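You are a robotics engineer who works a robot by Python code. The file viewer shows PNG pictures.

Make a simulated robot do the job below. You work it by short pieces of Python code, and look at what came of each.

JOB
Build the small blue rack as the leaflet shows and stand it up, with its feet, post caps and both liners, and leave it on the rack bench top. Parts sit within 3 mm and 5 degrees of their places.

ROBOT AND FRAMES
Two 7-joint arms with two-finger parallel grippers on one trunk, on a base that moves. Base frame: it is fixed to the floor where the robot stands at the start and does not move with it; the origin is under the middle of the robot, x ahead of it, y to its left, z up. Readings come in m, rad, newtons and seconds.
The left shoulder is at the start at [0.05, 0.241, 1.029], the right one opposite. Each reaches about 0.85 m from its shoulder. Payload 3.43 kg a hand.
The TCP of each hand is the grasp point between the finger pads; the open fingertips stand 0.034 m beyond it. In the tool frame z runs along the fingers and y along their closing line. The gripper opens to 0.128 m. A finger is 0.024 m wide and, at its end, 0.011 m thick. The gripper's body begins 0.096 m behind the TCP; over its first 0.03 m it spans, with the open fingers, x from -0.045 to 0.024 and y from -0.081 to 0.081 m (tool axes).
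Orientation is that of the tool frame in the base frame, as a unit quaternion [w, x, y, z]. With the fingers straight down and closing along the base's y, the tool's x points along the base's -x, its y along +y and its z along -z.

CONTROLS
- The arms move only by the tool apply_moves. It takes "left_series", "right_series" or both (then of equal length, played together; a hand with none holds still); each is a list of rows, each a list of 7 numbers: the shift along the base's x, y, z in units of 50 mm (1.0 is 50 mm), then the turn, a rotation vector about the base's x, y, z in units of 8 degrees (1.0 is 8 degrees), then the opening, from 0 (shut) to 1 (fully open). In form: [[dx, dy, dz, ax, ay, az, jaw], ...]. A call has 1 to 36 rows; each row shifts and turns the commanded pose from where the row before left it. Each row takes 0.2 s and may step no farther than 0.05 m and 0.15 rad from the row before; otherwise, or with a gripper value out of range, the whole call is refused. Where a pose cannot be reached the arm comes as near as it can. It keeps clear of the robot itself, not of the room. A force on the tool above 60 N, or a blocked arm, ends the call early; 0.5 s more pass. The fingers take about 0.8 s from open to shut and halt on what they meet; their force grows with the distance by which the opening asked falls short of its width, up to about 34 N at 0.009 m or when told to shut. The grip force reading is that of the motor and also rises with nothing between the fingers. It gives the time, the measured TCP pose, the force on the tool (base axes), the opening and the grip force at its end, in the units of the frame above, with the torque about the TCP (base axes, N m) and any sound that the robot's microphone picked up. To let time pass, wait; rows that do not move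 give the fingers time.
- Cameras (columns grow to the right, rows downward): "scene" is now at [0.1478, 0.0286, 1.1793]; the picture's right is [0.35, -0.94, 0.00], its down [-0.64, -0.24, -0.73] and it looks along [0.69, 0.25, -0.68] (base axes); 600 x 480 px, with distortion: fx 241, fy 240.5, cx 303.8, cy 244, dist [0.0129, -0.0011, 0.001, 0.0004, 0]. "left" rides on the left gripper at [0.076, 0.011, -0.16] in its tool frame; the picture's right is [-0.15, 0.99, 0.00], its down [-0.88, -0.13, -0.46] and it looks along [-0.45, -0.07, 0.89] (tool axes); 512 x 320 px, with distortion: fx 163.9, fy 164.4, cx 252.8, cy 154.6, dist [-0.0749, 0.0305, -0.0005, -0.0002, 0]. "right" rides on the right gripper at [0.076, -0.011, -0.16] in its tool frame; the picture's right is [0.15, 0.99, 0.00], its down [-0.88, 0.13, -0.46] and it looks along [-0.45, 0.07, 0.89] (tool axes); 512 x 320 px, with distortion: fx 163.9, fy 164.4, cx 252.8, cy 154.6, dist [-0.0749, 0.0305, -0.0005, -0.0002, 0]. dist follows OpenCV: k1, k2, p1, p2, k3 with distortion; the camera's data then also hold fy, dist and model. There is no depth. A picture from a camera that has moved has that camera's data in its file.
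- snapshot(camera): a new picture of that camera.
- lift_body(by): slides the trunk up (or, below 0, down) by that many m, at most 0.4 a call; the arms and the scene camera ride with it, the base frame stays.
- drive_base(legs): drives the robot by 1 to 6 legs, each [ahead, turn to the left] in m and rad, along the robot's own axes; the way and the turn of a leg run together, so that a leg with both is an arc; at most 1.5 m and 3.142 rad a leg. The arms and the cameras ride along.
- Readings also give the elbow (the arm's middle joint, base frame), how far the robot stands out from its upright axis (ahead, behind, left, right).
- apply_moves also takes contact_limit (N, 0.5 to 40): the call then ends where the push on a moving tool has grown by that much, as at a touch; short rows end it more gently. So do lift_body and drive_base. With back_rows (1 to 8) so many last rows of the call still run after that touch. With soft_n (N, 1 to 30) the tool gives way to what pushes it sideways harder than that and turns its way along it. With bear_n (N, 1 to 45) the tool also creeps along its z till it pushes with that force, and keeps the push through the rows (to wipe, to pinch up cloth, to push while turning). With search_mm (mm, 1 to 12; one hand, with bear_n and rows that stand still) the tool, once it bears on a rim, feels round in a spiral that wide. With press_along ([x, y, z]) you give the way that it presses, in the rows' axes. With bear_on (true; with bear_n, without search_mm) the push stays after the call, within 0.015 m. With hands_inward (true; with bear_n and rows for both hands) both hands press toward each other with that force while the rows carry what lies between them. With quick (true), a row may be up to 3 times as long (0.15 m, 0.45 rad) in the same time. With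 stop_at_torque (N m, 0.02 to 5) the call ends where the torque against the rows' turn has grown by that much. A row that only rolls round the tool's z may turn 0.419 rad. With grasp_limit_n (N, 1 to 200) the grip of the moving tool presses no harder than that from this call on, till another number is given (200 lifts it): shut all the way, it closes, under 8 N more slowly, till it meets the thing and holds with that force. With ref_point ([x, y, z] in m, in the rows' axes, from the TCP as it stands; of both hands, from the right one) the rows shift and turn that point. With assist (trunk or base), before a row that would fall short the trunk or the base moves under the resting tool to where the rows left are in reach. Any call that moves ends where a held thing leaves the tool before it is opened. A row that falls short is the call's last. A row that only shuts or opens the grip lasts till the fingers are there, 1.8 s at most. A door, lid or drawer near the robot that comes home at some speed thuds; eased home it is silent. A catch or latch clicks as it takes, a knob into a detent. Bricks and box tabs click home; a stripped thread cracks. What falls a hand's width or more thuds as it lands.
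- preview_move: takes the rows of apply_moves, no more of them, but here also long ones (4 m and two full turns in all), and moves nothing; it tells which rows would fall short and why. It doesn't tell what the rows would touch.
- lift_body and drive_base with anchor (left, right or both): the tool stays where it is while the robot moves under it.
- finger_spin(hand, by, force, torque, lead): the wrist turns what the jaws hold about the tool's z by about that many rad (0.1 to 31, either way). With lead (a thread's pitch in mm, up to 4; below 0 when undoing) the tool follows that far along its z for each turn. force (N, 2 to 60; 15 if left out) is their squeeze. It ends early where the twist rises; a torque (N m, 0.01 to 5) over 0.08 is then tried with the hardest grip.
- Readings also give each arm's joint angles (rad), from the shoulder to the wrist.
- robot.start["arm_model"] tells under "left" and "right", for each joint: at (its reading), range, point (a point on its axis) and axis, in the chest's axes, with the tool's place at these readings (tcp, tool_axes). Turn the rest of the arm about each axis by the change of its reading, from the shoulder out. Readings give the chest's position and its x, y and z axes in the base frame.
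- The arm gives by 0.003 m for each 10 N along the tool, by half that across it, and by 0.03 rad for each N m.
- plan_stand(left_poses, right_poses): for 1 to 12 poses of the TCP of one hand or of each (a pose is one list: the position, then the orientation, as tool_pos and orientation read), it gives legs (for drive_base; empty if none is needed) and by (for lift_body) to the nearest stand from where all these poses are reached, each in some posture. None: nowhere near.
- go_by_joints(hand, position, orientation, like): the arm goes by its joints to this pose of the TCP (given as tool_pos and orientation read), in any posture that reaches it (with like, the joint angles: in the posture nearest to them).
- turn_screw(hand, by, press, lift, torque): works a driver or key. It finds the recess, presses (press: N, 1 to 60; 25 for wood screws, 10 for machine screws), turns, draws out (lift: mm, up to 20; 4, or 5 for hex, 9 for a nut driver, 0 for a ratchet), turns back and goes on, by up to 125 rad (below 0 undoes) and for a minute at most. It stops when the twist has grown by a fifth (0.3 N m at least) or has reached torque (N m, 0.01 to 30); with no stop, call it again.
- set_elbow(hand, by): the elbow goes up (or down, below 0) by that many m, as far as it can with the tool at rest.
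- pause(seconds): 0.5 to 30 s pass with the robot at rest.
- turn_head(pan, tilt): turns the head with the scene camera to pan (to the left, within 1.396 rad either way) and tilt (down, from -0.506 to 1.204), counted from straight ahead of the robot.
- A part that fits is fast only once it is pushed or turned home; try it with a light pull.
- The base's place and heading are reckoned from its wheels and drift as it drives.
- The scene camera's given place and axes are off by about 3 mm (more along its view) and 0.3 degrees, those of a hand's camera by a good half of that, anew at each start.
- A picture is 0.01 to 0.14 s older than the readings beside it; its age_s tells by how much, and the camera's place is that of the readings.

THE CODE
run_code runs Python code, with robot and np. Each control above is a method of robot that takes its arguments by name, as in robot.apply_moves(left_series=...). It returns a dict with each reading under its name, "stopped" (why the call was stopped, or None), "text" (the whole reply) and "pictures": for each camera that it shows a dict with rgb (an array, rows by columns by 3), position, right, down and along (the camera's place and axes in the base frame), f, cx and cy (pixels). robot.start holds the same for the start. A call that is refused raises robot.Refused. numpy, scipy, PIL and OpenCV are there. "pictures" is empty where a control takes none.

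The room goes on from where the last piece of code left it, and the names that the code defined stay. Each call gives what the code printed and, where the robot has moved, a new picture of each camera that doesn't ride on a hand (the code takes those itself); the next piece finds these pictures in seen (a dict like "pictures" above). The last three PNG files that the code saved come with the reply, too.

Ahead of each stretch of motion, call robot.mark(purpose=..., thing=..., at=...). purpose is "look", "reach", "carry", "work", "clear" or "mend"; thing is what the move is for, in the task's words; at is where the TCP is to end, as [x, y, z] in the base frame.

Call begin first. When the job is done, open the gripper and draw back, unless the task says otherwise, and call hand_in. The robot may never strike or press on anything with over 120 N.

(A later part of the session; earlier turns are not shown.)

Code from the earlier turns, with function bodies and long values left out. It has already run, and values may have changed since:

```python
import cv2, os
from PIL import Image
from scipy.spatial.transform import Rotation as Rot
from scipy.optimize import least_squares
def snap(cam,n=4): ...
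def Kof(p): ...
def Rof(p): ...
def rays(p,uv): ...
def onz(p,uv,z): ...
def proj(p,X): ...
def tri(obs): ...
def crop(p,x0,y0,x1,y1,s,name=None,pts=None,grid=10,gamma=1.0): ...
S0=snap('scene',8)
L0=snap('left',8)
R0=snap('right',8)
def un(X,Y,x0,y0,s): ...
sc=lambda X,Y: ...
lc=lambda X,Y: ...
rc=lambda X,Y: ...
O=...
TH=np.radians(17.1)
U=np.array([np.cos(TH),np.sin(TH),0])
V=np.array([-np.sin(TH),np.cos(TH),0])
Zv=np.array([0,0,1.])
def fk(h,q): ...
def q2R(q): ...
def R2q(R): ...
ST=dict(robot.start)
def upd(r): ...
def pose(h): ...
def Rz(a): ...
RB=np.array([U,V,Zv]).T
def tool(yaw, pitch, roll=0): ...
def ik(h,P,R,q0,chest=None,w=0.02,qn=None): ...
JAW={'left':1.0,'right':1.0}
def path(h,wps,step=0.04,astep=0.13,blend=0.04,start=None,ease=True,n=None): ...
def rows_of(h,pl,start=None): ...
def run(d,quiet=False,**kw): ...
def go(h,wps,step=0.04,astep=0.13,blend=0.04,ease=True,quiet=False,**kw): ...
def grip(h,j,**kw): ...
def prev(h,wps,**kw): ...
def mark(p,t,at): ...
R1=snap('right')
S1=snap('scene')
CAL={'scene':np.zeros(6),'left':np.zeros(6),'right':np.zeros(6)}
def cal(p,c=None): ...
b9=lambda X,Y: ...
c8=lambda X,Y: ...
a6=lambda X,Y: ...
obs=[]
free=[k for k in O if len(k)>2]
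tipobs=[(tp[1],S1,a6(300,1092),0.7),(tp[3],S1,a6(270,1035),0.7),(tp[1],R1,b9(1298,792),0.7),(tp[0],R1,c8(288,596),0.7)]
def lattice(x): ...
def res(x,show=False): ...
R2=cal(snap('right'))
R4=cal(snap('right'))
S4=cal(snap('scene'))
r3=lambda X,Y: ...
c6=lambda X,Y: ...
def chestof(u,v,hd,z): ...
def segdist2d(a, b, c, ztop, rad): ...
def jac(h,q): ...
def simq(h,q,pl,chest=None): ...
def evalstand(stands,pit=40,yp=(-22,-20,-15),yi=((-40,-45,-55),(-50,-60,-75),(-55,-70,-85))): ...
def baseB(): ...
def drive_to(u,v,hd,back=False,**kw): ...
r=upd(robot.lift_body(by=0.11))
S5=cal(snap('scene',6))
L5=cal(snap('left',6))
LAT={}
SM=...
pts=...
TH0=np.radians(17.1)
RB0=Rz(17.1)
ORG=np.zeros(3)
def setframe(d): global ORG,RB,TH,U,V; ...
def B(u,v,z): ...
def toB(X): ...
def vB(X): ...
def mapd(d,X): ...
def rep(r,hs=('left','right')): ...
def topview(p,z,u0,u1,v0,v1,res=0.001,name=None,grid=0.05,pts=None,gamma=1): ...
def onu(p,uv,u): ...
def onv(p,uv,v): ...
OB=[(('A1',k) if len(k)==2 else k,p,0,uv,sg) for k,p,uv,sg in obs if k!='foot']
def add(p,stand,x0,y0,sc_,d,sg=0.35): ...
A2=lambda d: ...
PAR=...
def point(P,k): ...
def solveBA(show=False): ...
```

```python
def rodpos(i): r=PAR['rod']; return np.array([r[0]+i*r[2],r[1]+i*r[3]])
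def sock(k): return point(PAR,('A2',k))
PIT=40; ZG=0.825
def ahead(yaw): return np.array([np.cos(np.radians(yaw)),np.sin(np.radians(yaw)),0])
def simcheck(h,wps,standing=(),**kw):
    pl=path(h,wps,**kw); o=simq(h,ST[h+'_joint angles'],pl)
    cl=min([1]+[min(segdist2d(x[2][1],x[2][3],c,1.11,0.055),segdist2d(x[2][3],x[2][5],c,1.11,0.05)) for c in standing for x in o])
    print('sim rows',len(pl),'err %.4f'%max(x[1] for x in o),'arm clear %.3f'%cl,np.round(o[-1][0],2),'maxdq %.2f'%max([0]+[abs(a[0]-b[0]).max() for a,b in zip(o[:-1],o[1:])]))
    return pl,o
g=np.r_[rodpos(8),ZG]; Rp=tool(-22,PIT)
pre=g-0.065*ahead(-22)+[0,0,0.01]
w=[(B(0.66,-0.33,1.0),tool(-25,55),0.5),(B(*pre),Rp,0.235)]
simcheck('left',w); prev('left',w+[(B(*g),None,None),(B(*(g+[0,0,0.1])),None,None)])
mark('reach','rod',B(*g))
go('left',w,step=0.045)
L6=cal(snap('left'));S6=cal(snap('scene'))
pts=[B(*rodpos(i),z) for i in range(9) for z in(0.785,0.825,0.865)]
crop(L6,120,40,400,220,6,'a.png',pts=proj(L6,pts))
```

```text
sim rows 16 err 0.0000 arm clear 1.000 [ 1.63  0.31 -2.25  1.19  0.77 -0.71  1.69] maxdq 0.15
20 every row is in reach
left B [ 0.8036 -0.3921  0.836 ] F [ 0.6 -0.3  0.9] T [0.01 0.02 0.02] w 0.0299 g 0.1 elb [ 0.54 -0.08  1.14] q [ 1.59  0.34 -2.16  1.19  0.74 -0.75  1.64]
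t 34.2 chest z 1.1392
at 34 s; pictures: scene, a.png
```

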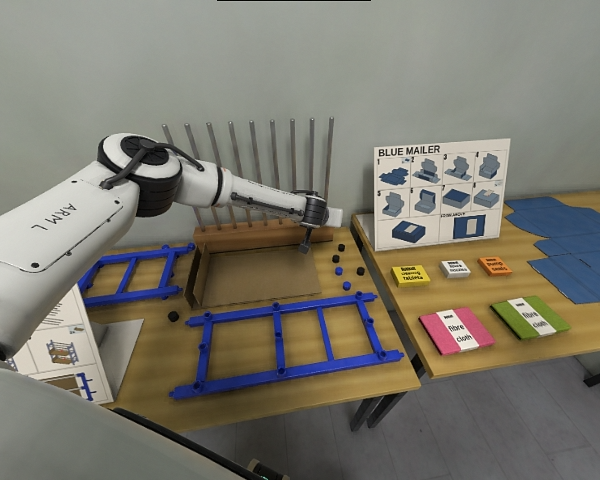

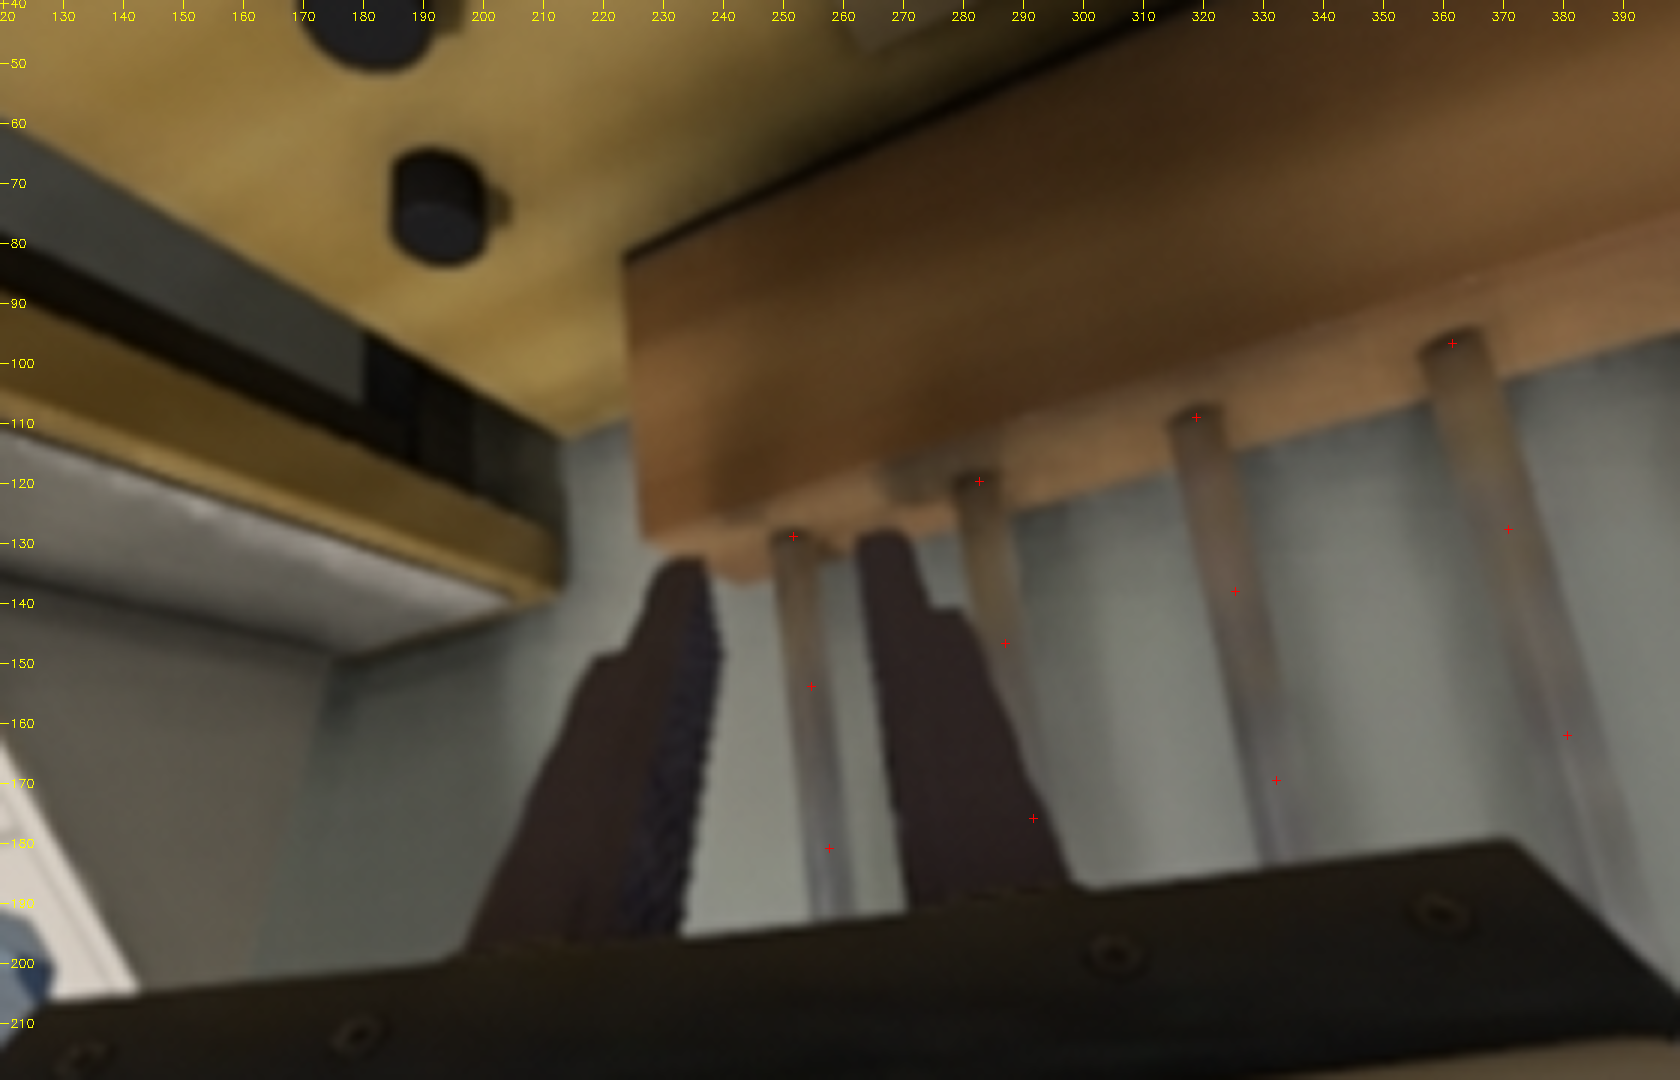

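```python
def err(h,P,R):
    p,r=pose(h); return np.round(vB(p-P)*1000,1),np.round(vB(Rot.from_matrix(r@R.T).as_rotvec())*1000,1)
go('left',[(B(*g),Rp,0.235)],step=0.025); print(err('left',B(*g),Rp))
grip('left',0.0); print(err('left',B(*g),Rp))
PG,RG=pose('left')
L7=cal(snap('left'))
mark('carry','rod',B(*(sock('Bf')+[0,0,0.11])))
go('left',[(B(*(g+[0,0,0.105])),Rp,0)],step=0.025); print(err('left',B(*(g+[0,0,0.105])),Rp))
L8=cal(snap('left'));S8=cal(snap('scene'))
crop(L8,150,20,370,200,7,'a.png',pts=proj(L8,[B(*rodpos(8),z) for z in(0.785,0.805,0.825,0.865,0.93)]))
crop(S8,270,60,390,260,6,'b.png',pts=proj(S8,[B(*rodpos(8),z) for z in(0.785,0.805,1.1032+0.105)]))
```

```text
left B [ 0.8652 -0.4171  0.8244] F [ 0.4  0.1 -0.2] T [0.   0.01 0.01] w 0.0299 g 0.1 elb [ 0.52 -0.13  1.09] q [ 1.44  0.16 -2.06  0.66  1.01 -0.57  1.22]
t 36.4 chest z 1.1391 
(array([ 1. ,  0.2, -0.6]), array([-2.7,  1.9, -0.5]))
left B [ 0.8646 -0.4169  0.8268] F [ 0.3  1.1 -0.3] T [ 0.01 -0.   -0.04] w 0.011 g 34.1 elb [ 0.52 -0.13  1.09] q [ 1.44  0.16 -2.06  0.66  1.01 -0.57  1.22]
t 37.4 chest z 1.1391 
(array([0.4, 0.3, 1.8]), array([-2.7,  1.9, -0.5]))
left B [ 0.8651 -0.4176  0.9283] F [ 0.  -0.2 -0.9] T [-0.   -0.01 -0.01] w 0.011 g 33.9 elb [ 0.54 -0.11  1.16] q [ 1.62  0.25 -1.99  0.85  1.07 -0.73  1.14]
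t 39.0 chest z 1.1456 
(array([ 0.9, -0.3, -1.7]), array([ 1.7, -4.4,  0.2]))
at 39 s; pictures: scene, a.png, b.png
```

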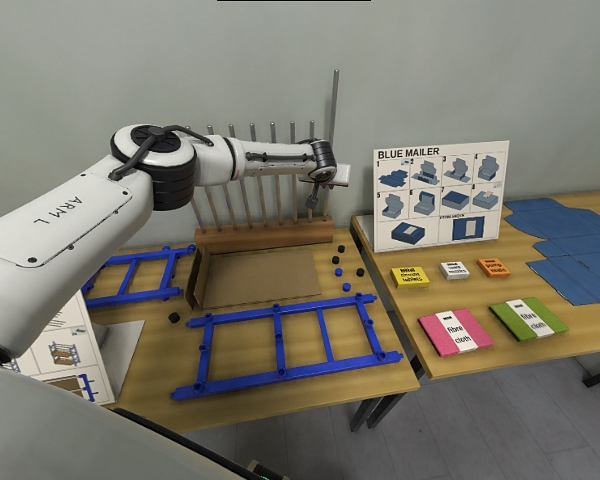

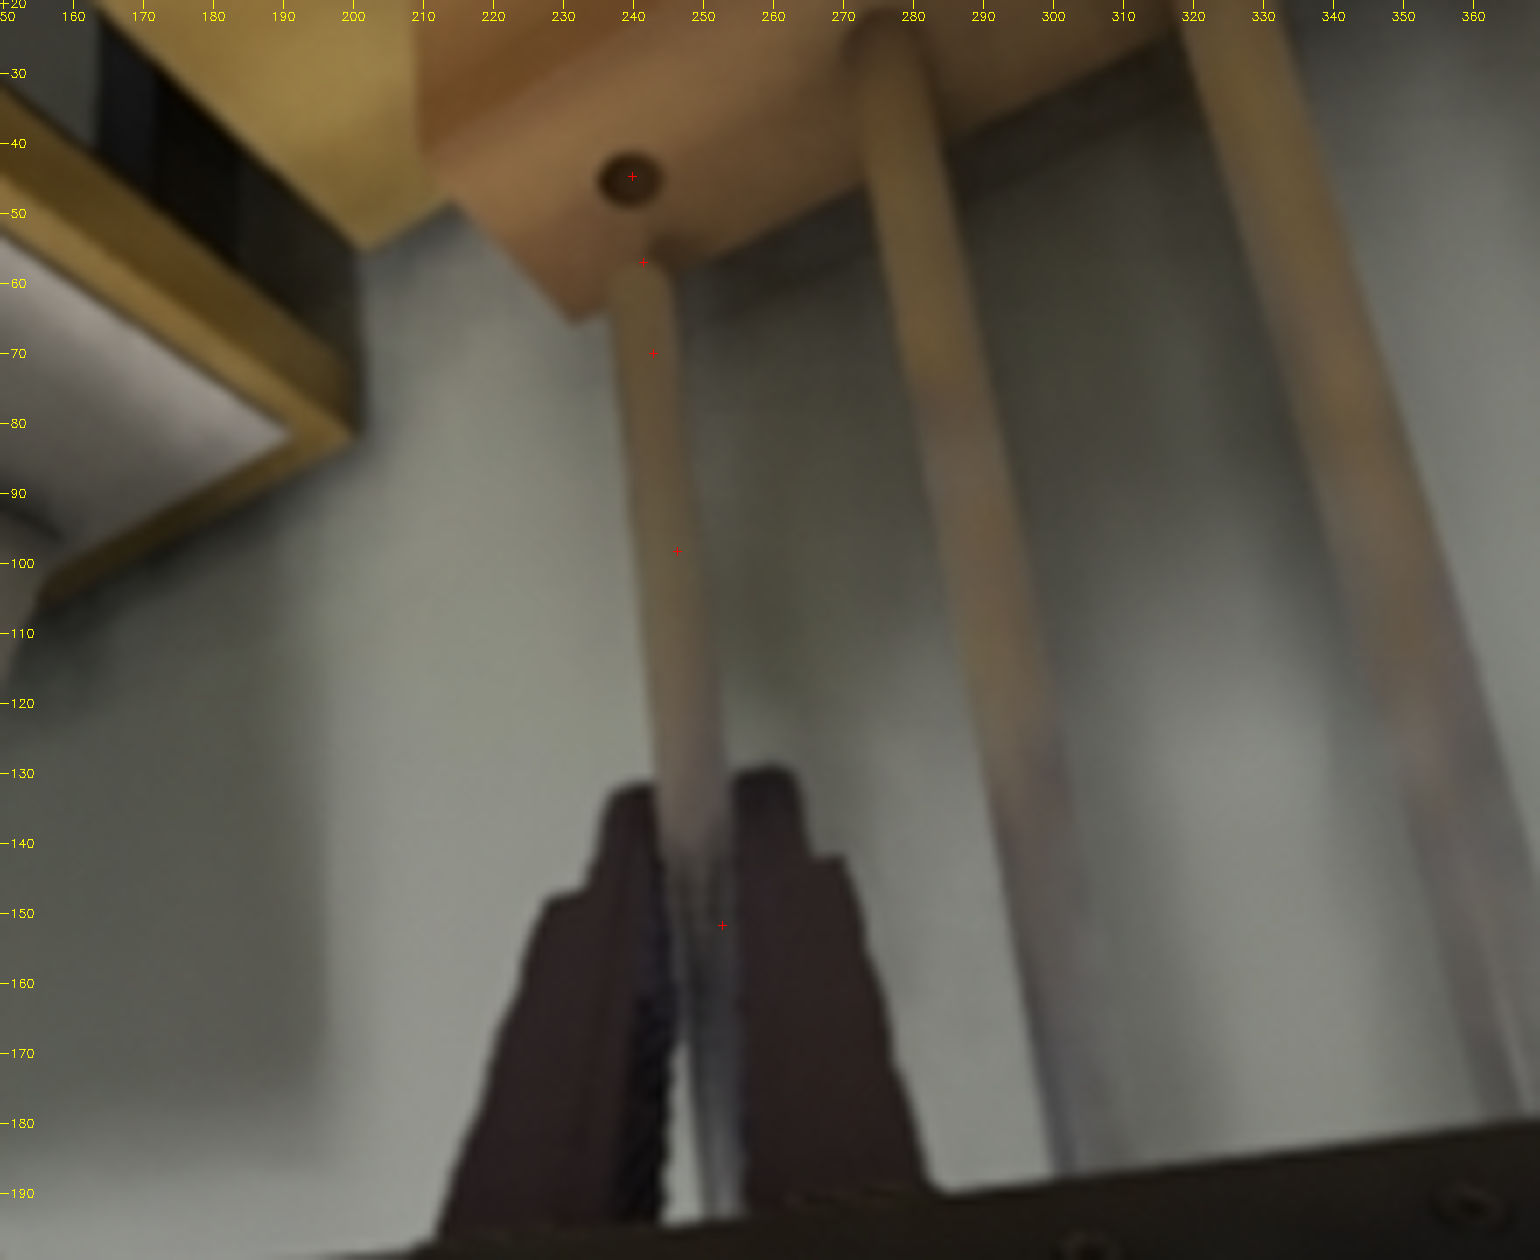

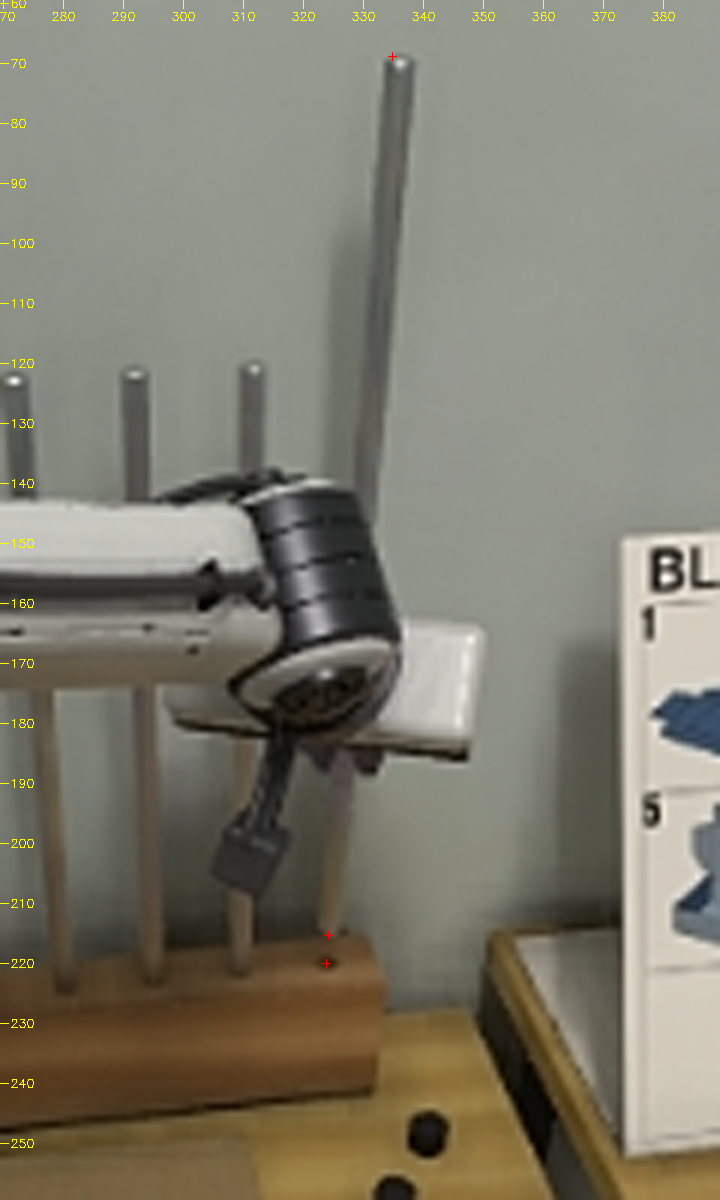

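```python
P6=None
def tcp_from(p):
    raw=p.get('raw',p); h=p['cam']; Rc=Rof(raw); return np.array(raw['position'])+Rc@C2T[h][0], Rc@C2T[h][1]
C2T={}
for h,p in(('left',L0),('right',R0)):
    P=np.array(robot.start[h+'_tool_pos']); R=q2R(robot.start[h+'_orientation']); Rc=Rof(p); C2T[h]=(Rc.T@(P-p['position']),Rc.T@R)
print(toB(tcp_from(L8)[0]),toB(pose('left')[0]),toB(tcp_from(L7)[0]),toB(PG))
P,R=tcp_from(L6); tipobs.append((P+R@[0.0115,0,0.0335],L6,un((705+858)/2,(557+535)/2,120,40,6),0.4))
add(L6,1,120,40,6,{('rodb',i):x for i,x in zip((8,7,6,5),((795,540),(978,485),(1196,416),(1452,345)))},0.6)
add(L8,1,150,20,7,{('rodb',8):(630,179)},0.3); add(S8,1,270,60,6,{('rodb',8):(327,962)},0.4)
add(L6,1,120,40,6,{'f1':(438,207)},0.5)
PAR['zs']=np.array([0.785])
_pt=point
def point(P,k):
    if not isinstance(k,str) and k[0]=='rodb': r=P['rod']; return np.array([r[0]+k[1]*r[2],r[1]+k[1]*r[3],P['zs'][0]])
    return _pt(P,k)
solveBA(); setframe(PAR['d1']); print(CAL['left'],PAR['d1'],PAR['rod'],PAR['zs'],PAR['A2'],PAR['geo'])
ZTIP=0.7055
def inhand(i,PG,RG):
    t=RG.T@(B(*rodpos(i),ZTIP)-PG); t[1]=0; a=RG.T@Zv; a[1]=0; return t,a/np.linalg.norm(a)
TIP,AX=inhand(8,*tcp_from(L7)); print(TIP,AX)
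def rodpose(k,ztip,yaw,d=(0,0)):
    R=tool(yaw,np.degrees(np.arctan2(-AX[2],-AX[0]))); s_=sock(k)
    return B(s_[0]+d[0],s_[1]+d[1],ztip)-R@TIP,R
Ph,Rh=rodpose('Bf',0.742,-40); print(toB(Ph),Rh@AX)
w=[(B(0.78,-0.42,0.93),tool(-27,PIT),0),(Ph+[0,0,0.04],Rh,0),(Ph,Rh,0)]
simcheck('left',w)
go('left',w,blend=0.03); print(err('left',Ph,Rh))
def ring(c,r,n=16): return [c+r*(np.cos(a)*U+np.sin(a)*V) for a in np.arange(n)*2*np.pi/n]
def showtip(k,name='a.png'):
    L=cal(snap('left')); P,R=tcp_from(L); tip=P+R@TIP; s_=B(*sock(k)); c=proj(L,s_)[0]
    print('tip-sock mm',np.round(vB(tip-s_)*1000,1))
    a=crop(L,c[0]-30,c[1]-25,c[0]+30,c[1]+45,12,None,gamma=0.7); b=crop(L,c[0]-30,c[1]-25,c[0]+30,c[1]+45,12,None,pts=proj(L,ring(s_,0.009)+ring(tip,0.006,8)+[tip+R@AX*x for x in(0.02,0.04)]),gamma=0.7)
    Image.fromarray(np.hstack([a,b])).save(name); return L
L9=showtip('Bf'); S9=cal(snap('scene')); P,R=tcp_from(L9)
crop(S9,320,240,410,330,10,'b.png',pts=proj(S9,[B(*sock('Bf')),P+R@TIP,P+R@(TIP+0.03*AX)]))
```

```text
[ 0.8641 -0.4177  0.9282] [ 0.8651 -0.4176  0.9283] [ 0.8644 -0.4159  0.8271] [ 0.8646 -0.4169  0.8268]
rms 0.7287705658828847
[ 0.0024 -0.0001  0.0005 -0.0019  0.0012 -0.0019] [ 0.0055 -0.0001  0.1448] [ 0.8643 -0.0179  0.0001 -0.0499  1.1025] [0.7853] [ 0.5029 -0.2277  0.1152] [0.7321 0.2299 0.1744 0.0819]
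[0.0924 0.     0.0791] [-0.7642  0.     -0.645 ]
[ 0.5846 -0.4569  0.8636] [-0. -0.  1.]
sim rows 10 err 0.0001 arm clear 1.000 [ 1.63  0.3  -2.06  1.8   0.52 -1.08  1.8 ] maxdq 0.18
left B [ 0.583  -0.4584  0.8646] F [ 1.   0.1 -1.2] T [-0.    0.02  0.01] w 0.011 g 34.1 elb [ 0.54 -0.09  1.15] q [ 1.62  0.3  -2.04  1.8   0.52 -1.1   1.79]
t 41.5 chest z 1.1447 
(array([-1.6, -1.5,  1. ]), array([ 2.3, -0.4,  5.5]))
tip-sock mm [-1.6 -1.6 11.1]
at 41 s; pictures: scene, a.png, b.png
```

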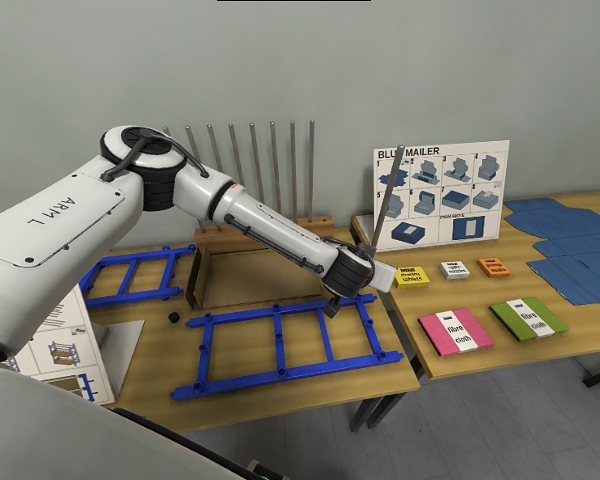

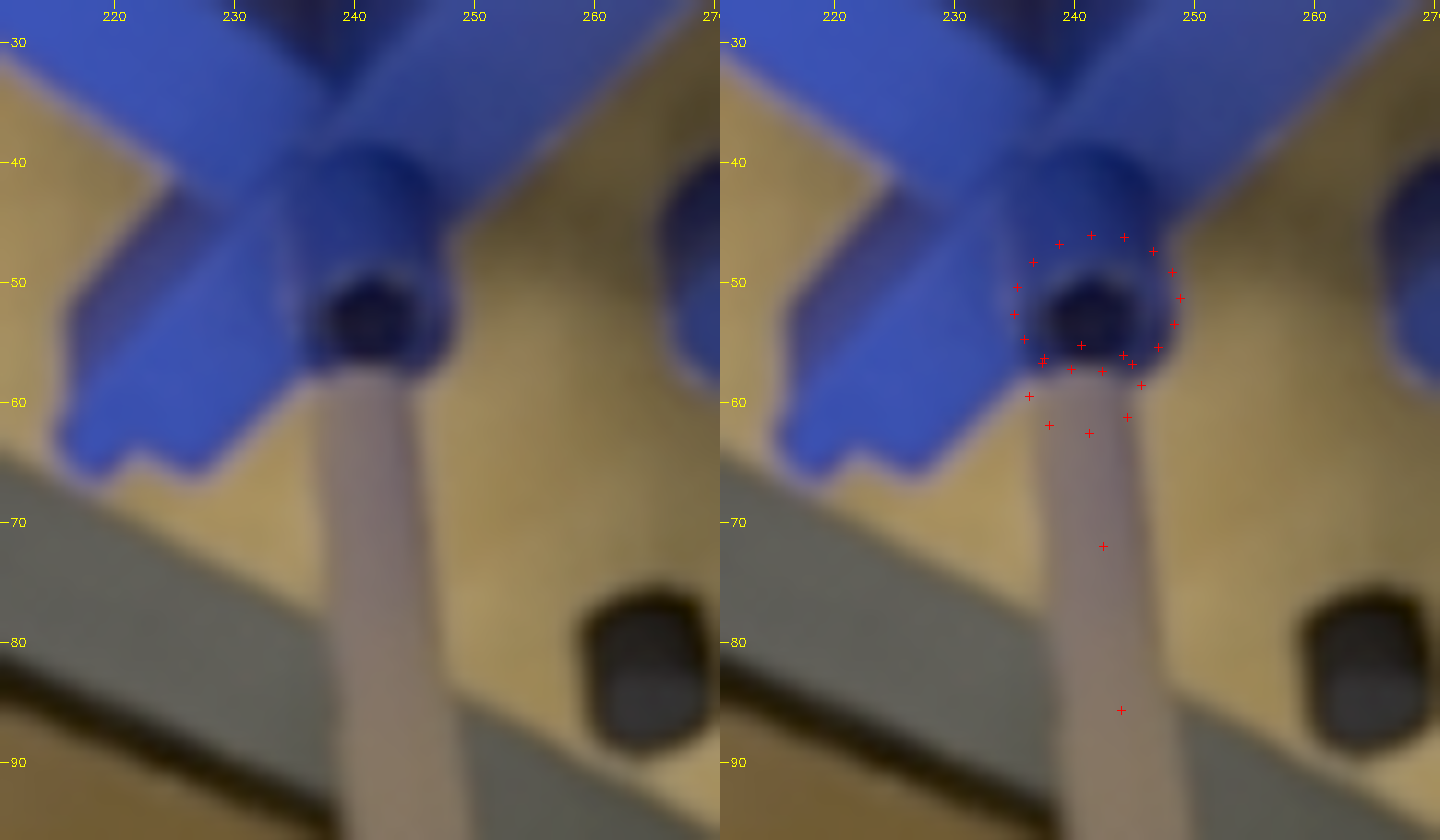

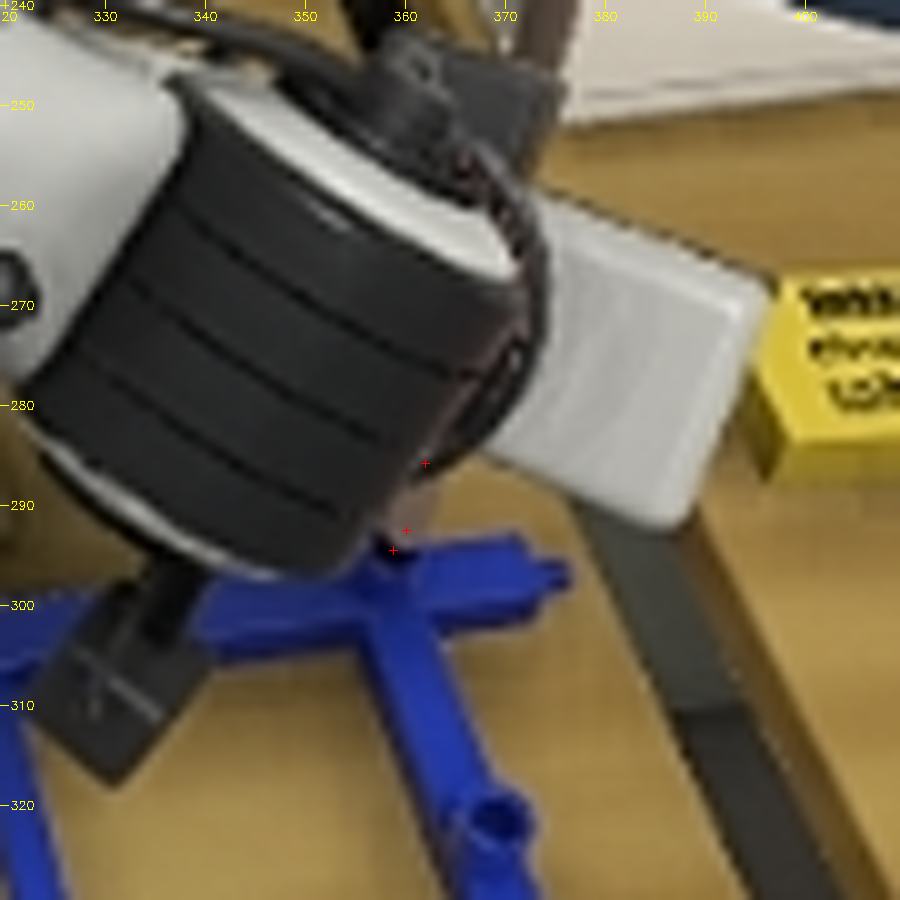

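```python
def tipnow():
    P,R=pose('left'); return toB(P+R@TIP)
def rel(h,d,n=1,jaw=None,rv=None,**kw):
    # relative rows, d in bench axes (m)
    d=RB@np.array(d,float)/0.05/n; a=np.zeros(3) if rv is None else RB@np.array(rv,float)/np.radians(8)/n
    j=JAW[h] if jaw is None else jaw
    r=upd(robot.apply_moves(**{h+'_series':[[*map(float,d),*map(float,a),j]]*n},**kw)); JAW[h]=j; rep(r,(h,)); return r
def rows(h,L,**kw):
    S=[[*map(float,RB@np.array(x[:3])/0.05),0,0,0,float(x[3]) if len(x)>3 else JAW[h]] for x in L]
    r=upd(robot.apply_moves(**{h+'_series':S},**kw)); JAW[h]=S[-1][6]; rep(r,(h,)); return r
mark('work','rod',Ph-[0,0,0.026])
r=rows('left',[(0.0014,0.0014,-0.004),(0,0,-0.004)]+[(0,0,-0.003)]*9,contact_limit=5)
print(tipnow()-sock('Bf'))
L9=showtip('Bf')
```

```text
STOPPED stopped in row 11 (left hand): the force on the tool changed by as much as was asked; the commanded pose now lies on the row's line, as far along as t
left B [ 0.585  -0.457   0.8378] F [-0.7  0.   0. ] T [-0.07 -0.07  0.  ] w 0.011 g 33.8 elb [ 0.54 -0.09  1.14] q [ 1.58  0.29 -2.08  1.77  0.47 -1.08  1.82]
t 44.1 chest z 1.1406 ['heard: snap']
[ 0.0008 -0.0004 -0.0159]
tip-sock mm [  1.9   1.5 -13.7]
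at 44 s; pictures: scene, a.png
```

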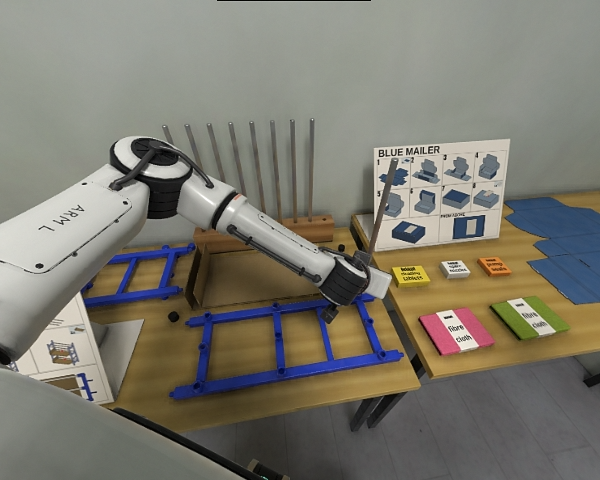

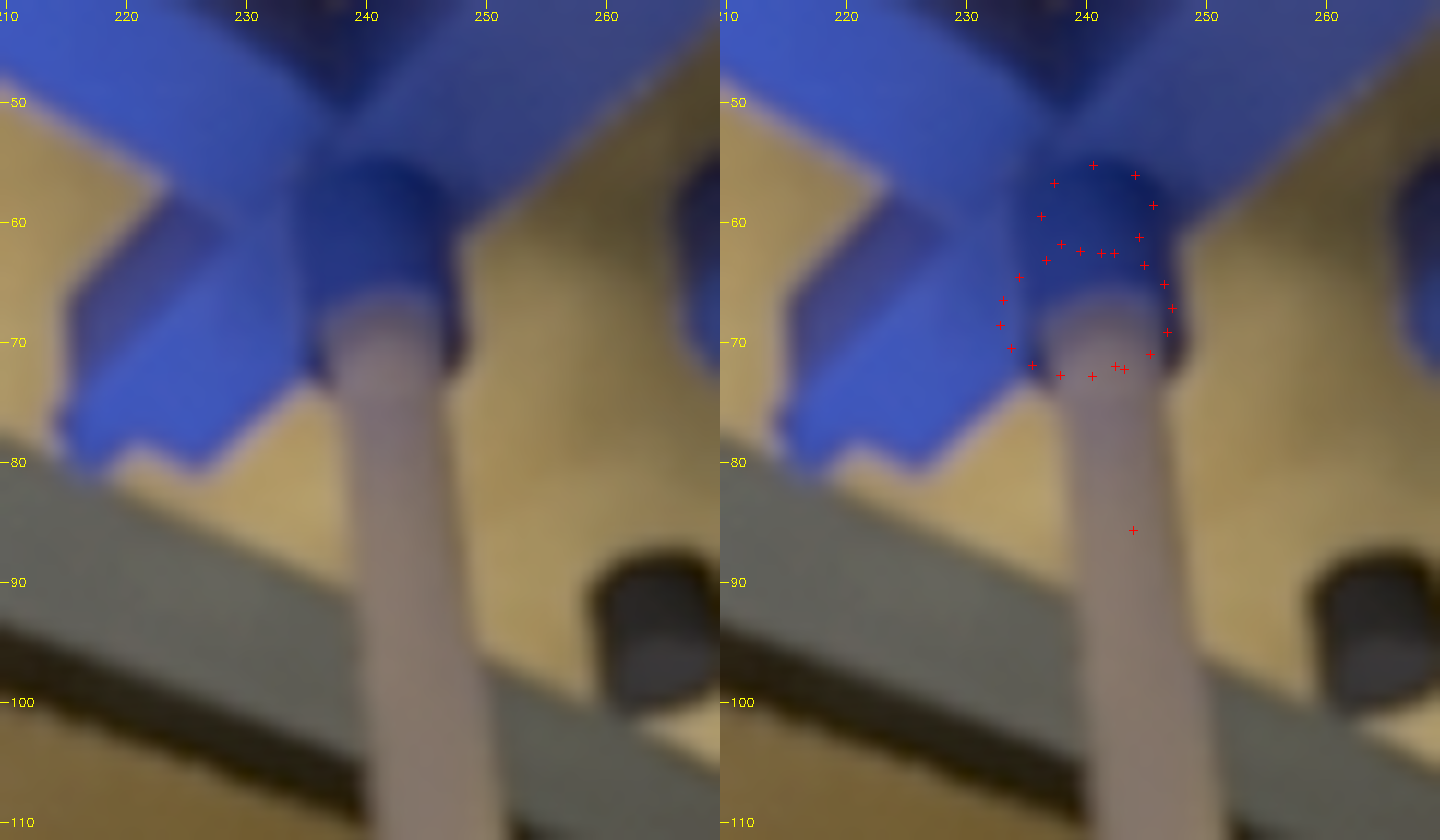

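```python
z0=tipnow()[2]
r=rows('left',[(0,0,-0.002)]*5,contact_limit=16)
print(tipnow()-sock('Bf'),tipnow()[2]-z0); print(r['text'][-400:])
L9=showtip('Bf')
```

```text
STOPPED stopped in row 5 (left hand): the force on the tool changed by as much as was asked; the commanded pose now lies on the row's line, as far along as th
left B [ 0.5844 -0.4563  0.8377] F [1.4 0.5 2.6] T [-0.09 -0.1   0.01] w 0.011 g 33.9 elb [ 0.54 -0.09  1.13] q [ 1.57  0.3  -2.07  1.77  0.46 -1.08  1.82]
t 45.6 chest z 1.1405 
[ 0.0002  0.0002 -0.016 ] -9.911504019044504e-05
 heading: [0.1435, -0.1605, -0.201]
stands out: [0.603, 0.28, 0.378, 0.608]
chest position: [0.1412, -0.1637, 1.1405]
chest axes: [[0.9786, -0.2059, 0.0003], [0.2059, 0.9786, -0.0001], [-0.0002, 0.0001, 1.0]]
head pan, tilt: [0.353, 0.752]
stopped in row 5 (left hand): the force on the tool changed by as much as was asked; the commanded pose now lies on the row's line, as far along as the tool got
tip-sock mm [  0.8  -0.6 -15.4]
at 46 s; pictures: scene, a.png
```

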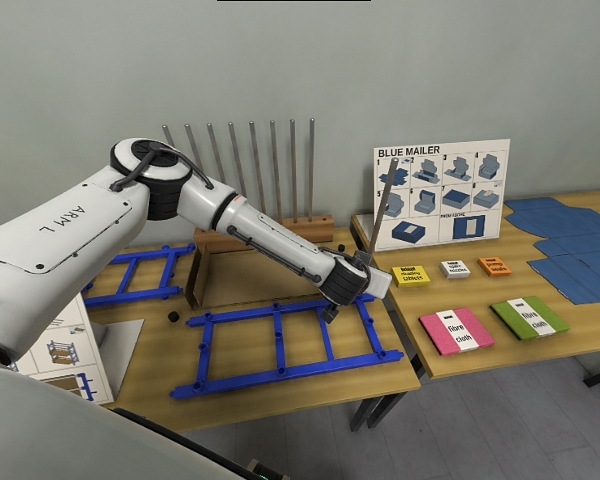

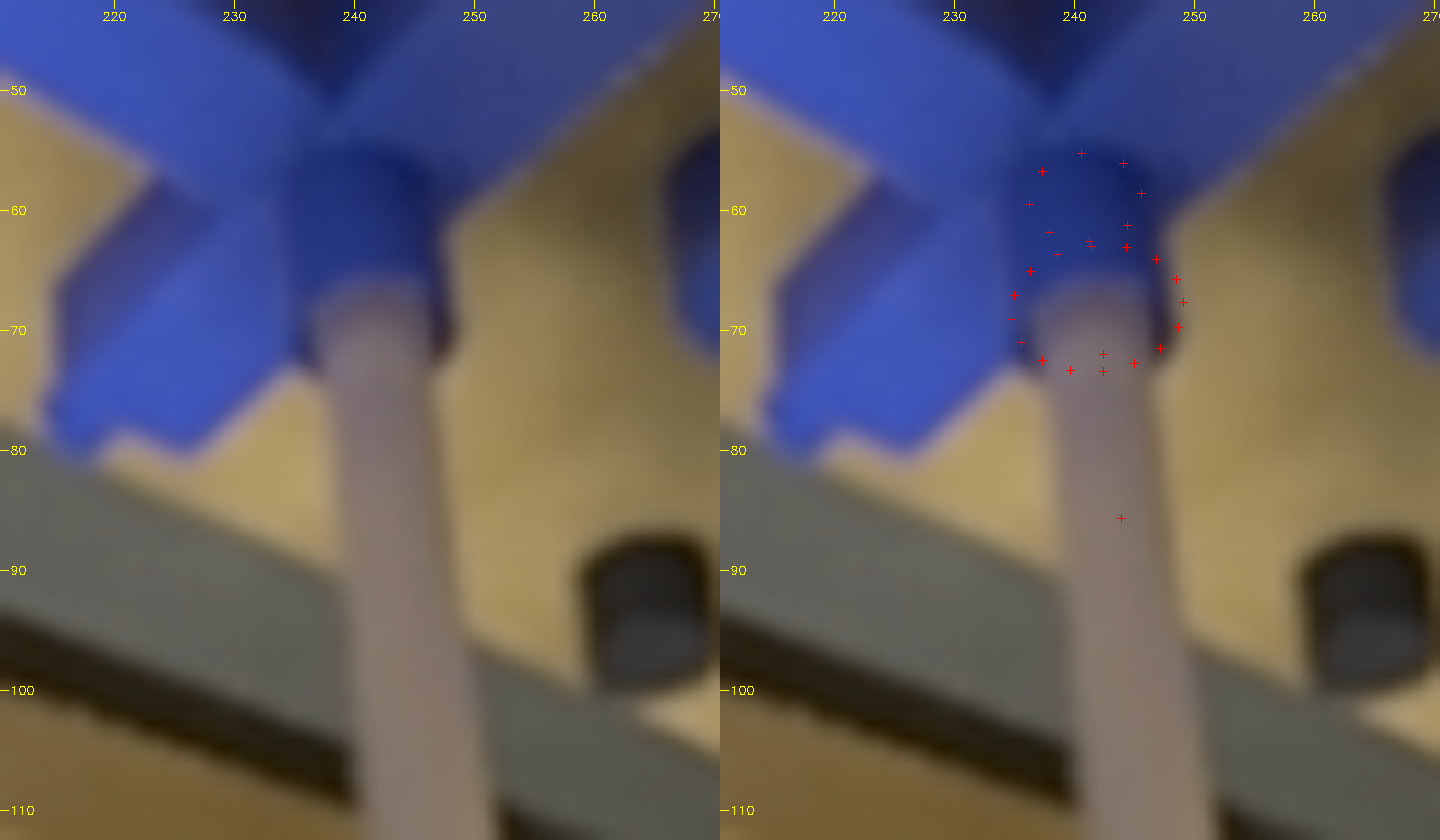

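```python
from scipy.ndimage import map_coordinates, gaussian_filter1d
GEO=dict(du=0.0819,d1=0.2299,d2=0.1744,pw=0.02,ph=0.018,eb=0.045,et=0.045,pr=0.0045,pl=0.01,rw=0.019,rh=0.018,qb=-0.115,qw=0.014,qh=0.012,sr=0.009,st=0.0325)
def frame_prims(G,hooks=False):
    pr=[]; c=G['ph']/2
    for sgn in(-1,1):
        a=sgn*G['du']; pr.append(('b',np.array([a-G['pw']/2,-G['d1']-G['eb'],0]),np.array([a+G['pw']/2,G['d2']+G['et'],G['ph']]),(3,70,3)))
        for e,s_ in((-G['d1']-G['eb'],-1),(G['d2']+G['et'],1)): pr.append(('c',np.array([a,e,c]),np.array([a,e+s_*G['pl'],c]),G['pr'],2))
    for b in(-G['d1'],0,G['d2']):
        pr.append(('b',np.array([-G['du'],b-G['rw']/2,c-G['rh']/2]),np.array([G['du'],b+G['rw']/2,c+G['rh']/2]),(24,0,0)))
        for k in(-1,0,1): pr.append(('c',np.array([k*G['du'],b,G['ph']]),np.array([k*G['du'],b,G['st']]),G['sr'],3))
    pr.append(('b',np.array([-G['du'],G['qb']-G['qw']/2,c-G['qh']/2]),np.array([G['du'],G['qb']+G['qw']/2,c+G['qh']/2]),(24,0,0)))
    return pr
def perp(ax):
    e=np.cross(ax,[1,0,0.]) if abs(ax[0])<0.9 else np.cross(ax,[0,1,0.]); e/=np.linalg.norm(e); return e,np.cross(ax,e)
ANG=np.arange(16)*np.pi/8
def cands(prims,camo):
    X=[];T=[]
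    for p in prims:
        if p[0]=='b':
            lo,hi,ns=p[1:]
            for ax in range(3):
                n=ns[ax]
                if not n: continue
                o=[i for i in range(3) if i!=ax]; t=np.zeros(3); t[ax]=1
                for x in(lo,hi):
                    for y in(lo,hi):
                        P=np.zeros((n,3)); P[:,ax]=lo[ax]+(hi[ax]-lo[ax])*(np.arange(n)+.5)/n; P[:,o[0]]=x[o[0]]; P[:,o[1]]=y[o[1]]
                        X.append(P);T.append(np.tile(t,(n,1)))
        else:
            a,b,r,n=p[1:]; ax=(b-a)/np.linalg.norm(b-a); e1,e2=perp(ax)
            D=np.cos(ANG)[:,None]*e1+np.sin(ANG)[:,None]*e2
            for c in(a,b): X.append(c+r*D); T.append(np.cross(ax,D))
            sd=np.cross(ax,(a+b)/2-camo); sd/=np.linalg.norm(sd)
            for sg in(-1,1): X.append(a+(b-a)*((np.arange(n)+.5)/n)[:,None]+sg*r*sd); T.append(np.tile(ax,(n,1)))
    return np.vstack(X),np.vstack(T)
SS=4
def render(p,prims,R,t):
    H,W=p['rgb'].shape[:2]; m=np.zeros((H*SS,W*SS),np.uint8)
    for q in prims:
        if q[0]=='b':
            lo,hi=q[1],q[2]; ax=np.argmax(hi-lo); n=int(np.ceil((hi-lo)[ax]/0.03)); segs=[]
            for i in range(n):
                l=lo.copy();h=hi.copy(); l[ax]=lo[ax]+(hi-lo)[ax]*i/n; h[ax]=lo[ax]+(hi-lo)[ax]*(i+1)/n
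                segs.append(np.array([[x,y,z] for x in(l[0],h[0]) for y in(l[1],h[1]) for z in(l[2],h[2])]))
        else:
            a,b,r=q[1:4]; L=np.linalg.norm(b-a); e1,e2=perp((b-a)/L); D=r*(np.cos(ANG)[:,None]*e1+np.sin(ANG)[:,None]*e2); n=int(np.ceil(L/0.03))
            segs=[np.vstack([a+(b-a)*i/n+D,a+(b-a)*(i+1)/n+D]) for i in range(n)]
        for S in segs:
            Xw=S@R.T+t; c=(Xw-p['position'])@Rof(p)
            if (c[:,2]<0.02).any() or (np.hypot(c[:,0],c[:,1])/c[:,2]).max()>2.6: continue
            uv=(proj(p,Xw)+.5)*SS-.5
            cv2.fillConvexPoly(m,cv2.convexHull(np.round(uv*16).astype(np.int32)),1,cv2.LINE_8,4)
    return m
def blueness(im): im=im.astype(float); return (im[...,2]-np.maximum(im[...,0],im[...,1]))/(im.sum(-1)/3+25)
def matches(p,prims,R,t,rng=3.0,thr=0.3,roi=None):
    camo=R.T@(np.array(p['position'])-t); X,T=cands(prims,camo); Xw=X@R.T+t
    uv=proj(p,Xw); tg=proj(p,Xw+1e-4*T@R.T)-uv; L=np.linalg.norm(tg,axis=1)+1e-12; n=np.c_[-tg[:,1],tg[:,0]]/L[:,None]
    H,W=p['rgb'].shape[:2]; ok=(uv[:,0]>5)&(uv[:,0]<W-6)&(uv[:,1]>5)&(uv[:,1]<H-6)&(L>1e-3)
    if roi is not None: ok&=roi(X,uv)
    m=render(p,prims,R,t)
    def M(s_): q=np.clip(np.round((uv+s_*n+.5)*SS-.5),0,[W*SS-1,H*SS-1]).astype(int); return m[q[:,1],q[:,0]]
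    n=n*np.where(M(0.5)>0,-1,1)[:,None]
    ok&=(M(0.5)==0)&(M(1.5)==0)&(M(2.8)==0)&(M(-0.3)==1)&(M(-1.2)==1)&(M(-2.2)==1)
    idx=np.where(ok)[0]; ss=np.arange(-rng-3,rng+3.01,0.25); Q=uv[idx,None]+ss[None,:,None]*n[idx,None]
    im=p['rgb'].astype(float); C=np.stack([map_coordinates(im[...,c],[Q[...,1],Q[...,0]],order=1,mode='nearest') for c in range(3)],-1)
    b=blueness(C); out=[]
    for j,i in enumerate(idx):
        g=b[j,:-8]-b[j,8:]; sg=ss[4:-4]; g=np.where(abs(sg)<=rng,g,-9); k=np.argmax(g-0.01*abs(sg))+4
        ki,ko=k-7,k+8
        if b[j,ki]<thr or b[j,ko]>0.12: continue
        ci,co=C[j,ki],C[j,ko]; f=(C[j,ki:ko+1]-ci)@(co-ci)/((co-ci)@(co-ci)); x=np.argmax(f>0.5)
        if x==0: continue
        s0=ss[ki+x-1]+0.25*(0.5-f[x-1])/(f[x]-f[x-1]); out.append((i,*(uv[i]+s0*n[i]),*n[i]))
    out=np.array(out).reshape(-1,5); return out[:,0].astype(int),out[:,1:3],out[:,3:5],camo
def overlay(p,prims,R,t,box,sc_,name=None,gamma=0.8,mt=None):
    x0,y0,x1,y1=[int(x) for x in box]; H,W=p['rgb'].shape[:2]; x0=max(x0,0);y0=max(y0,0);x1=min(x1,W);y1=min(y1,H)
    c=crop(p,x0,y0,x1,y1,sc_,None,gamma=gamma,grid=20); m=render(p,prims,R,t)[y0*SS:y1*SS,x0*SS:x1*SS]
    for ct in cv2.findContours(m,cv2.RETR_LIST,cv2.CHAIN_APPROX_NONE)[0]:
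        for x,y in ct[::3,0]: c[min(c.shape[0]-1,int((y+.5)/SS*sc_)),min(c.shape[1]-1,int((x+.5)/SS*sc_))]=(255,60,60)
    if mt is not None:
        for u,v in mt: cv2.circle(c,(int((u-x0+.5)*sc_),int((v-y0+.5)*sc_)),1,(0,255,0),-1)
    if name: Image.fromarray(c).save(name)
    return c
def poseA(a,d,flip=False): return RB0@Rz(d[2]+a[2]+(180 if flip else 0)),mapd(d,[a[0],a[1],0.700])
# joint fit of the frame's shape over the stored pictures
views=[(R1,'A1',np.zeros(3)),(S1,'A1',np.zeros(3)),(R2,'A1',np.zeros(3)),(R4,'A2',np.zeros(3)),(S4,'A2',np.zeros(3)),(S5,'A2',PAR['d1']),(L5,'A2',PAR['d1']),(S0,'A1',np.zeros(3)),(L9,'A2',PAR['d1'])]
gk=list(GEO); xs=np.zeros((len(views),6)); bias=np.zeros(3); ci={'scene':0,'left':1,'right':2}
def vp(i,x):
    p,a,d=views[i]; R,t=poseA(PAR[a],d,a=='A1'); return cv2.Rodrigues(x[3:].copy())[0]@R,t+x[:3]
VP=[cal(v[0]) for v in views]; G0=np.array([GEO[k] for k in gk])
for it in range(3):
    pr=frame_prims(GEO); MT=[matches(VP[i],pr,*vp(i,xs[i]),rng=3 if it==0 else 2) for i in range(len(views))]
    def f(x):
        G=dict(zip(gk,x[:len(gk)])); pr=frame_prims(G); r=[(x[:len(gk)]-G0)/0.004]; bs=x[-3:]; X6=x[len(gk):-3].reshape(-1,6)
        for i,(idx,q,n,camo) in enumerate(MT):
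            R,t=vp(i,X6[i]); X=cands(pr,camo)[0][idx]
            r.append((((proj(VP[i],X@R.T+t)-q)*n).sum(1)+bs[ci[VP[i]['cam']]])/0.6); r.append(X6[i]/[.002,.002,.0006,.003,.003,.005])
        r.append(bs/0.3); r.append([(G['du']-0.0819)/0.0002,(G['d1']-0.2299)/0.0005,(G['d2']-0.1744)/0.0004])
        return np.concatenate(r)
    x0=np.r_[[GEO[k] for k in gk],xs.ravel(),bias]
    s=least_squares(f,x0,x_scale='jac',loss='soft_l1',max_nfev=6); GEO=dict(zip(gk,s.x[:len(gk)])); xs=s.x[len(gk):-3].reshape(-1,6); bias=s.x[-3:]
    print([len(m[0]) for m in MT],np.sqrt(np.mean(s.fun**2))*0.6,bias)
print({k:round(v*1000,1) for k,v in GEO.items()}); print(np.round(xs*1000,1))
overlay(VP[0],frame_prims(GEO),*vp(0,xs[0]),(90,40,440,210),5,'a.png',mt=MT[0][1]); overlay(VP[8],frame_prims(GEO),*vp(8,xs[8]),(100,0,450,170),5,'b.png',mt=MT[8][1]);
```

```text
[500, 530, 316, 503, 531, 536, 686, 558, 67] 0.4386999519776249 [0.0469 0.1244 0.1205]
[523, 546, 351, 501, 541, 580, 722, 569, 70] 0.3297646960035237 [0.0436 0.1201 0.0662]
[540, 570, 351, 518, 539, 588, 728, 609, 70] 0.3292151897398104 [0.0465 0.1164 0.072 ]
{'du': np.float64(82.2), 'd1': np.float64(230.6), 'd2': np.float64(175.5), 'pw': np.float64(21.2), 'ph': np.float64(14.0), 'eb': np.float64(44.5), 'et': np.float64(49.4), 'pr': np.float64(4.5), 'pl': np.float64(10.6), 'rw': np.float64(18.7), 'rh': np.float64(14.5), 'qb': np.float64(-115.4), 'qw': np.float64(14.9), 'qh': np.float64(1.8), 'sr': np.float64(8.7), 'st': np.float64(31.2)}
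[[ 1.   0.5  0.6 -0.5  0.8 -0.7]
 [ 0.7 -0.3  0.4  1.7  4.3  1. ]
 [ 2.9 -1.3  1.2 -1.9 -0.9 -1.5]
 [-0.4 -0.2  0.1 -3.9  6.5  1.3]
 [-0.1 -0.3  1.   2.3  3.6  3.4]
 [ 0.4  0.4 -0.1 -1.1  1.5  1.3]
 [-0.2  0.4 -1.3  0.2  2.8  1.7]
 [ 0.7 -0.4  0.5  2.3  4.   1.2]
 [ 1.8 -1.2  1.5 -0.2  0.8 -0.2]]
at 46 s; pictures: a.png, b.png
```

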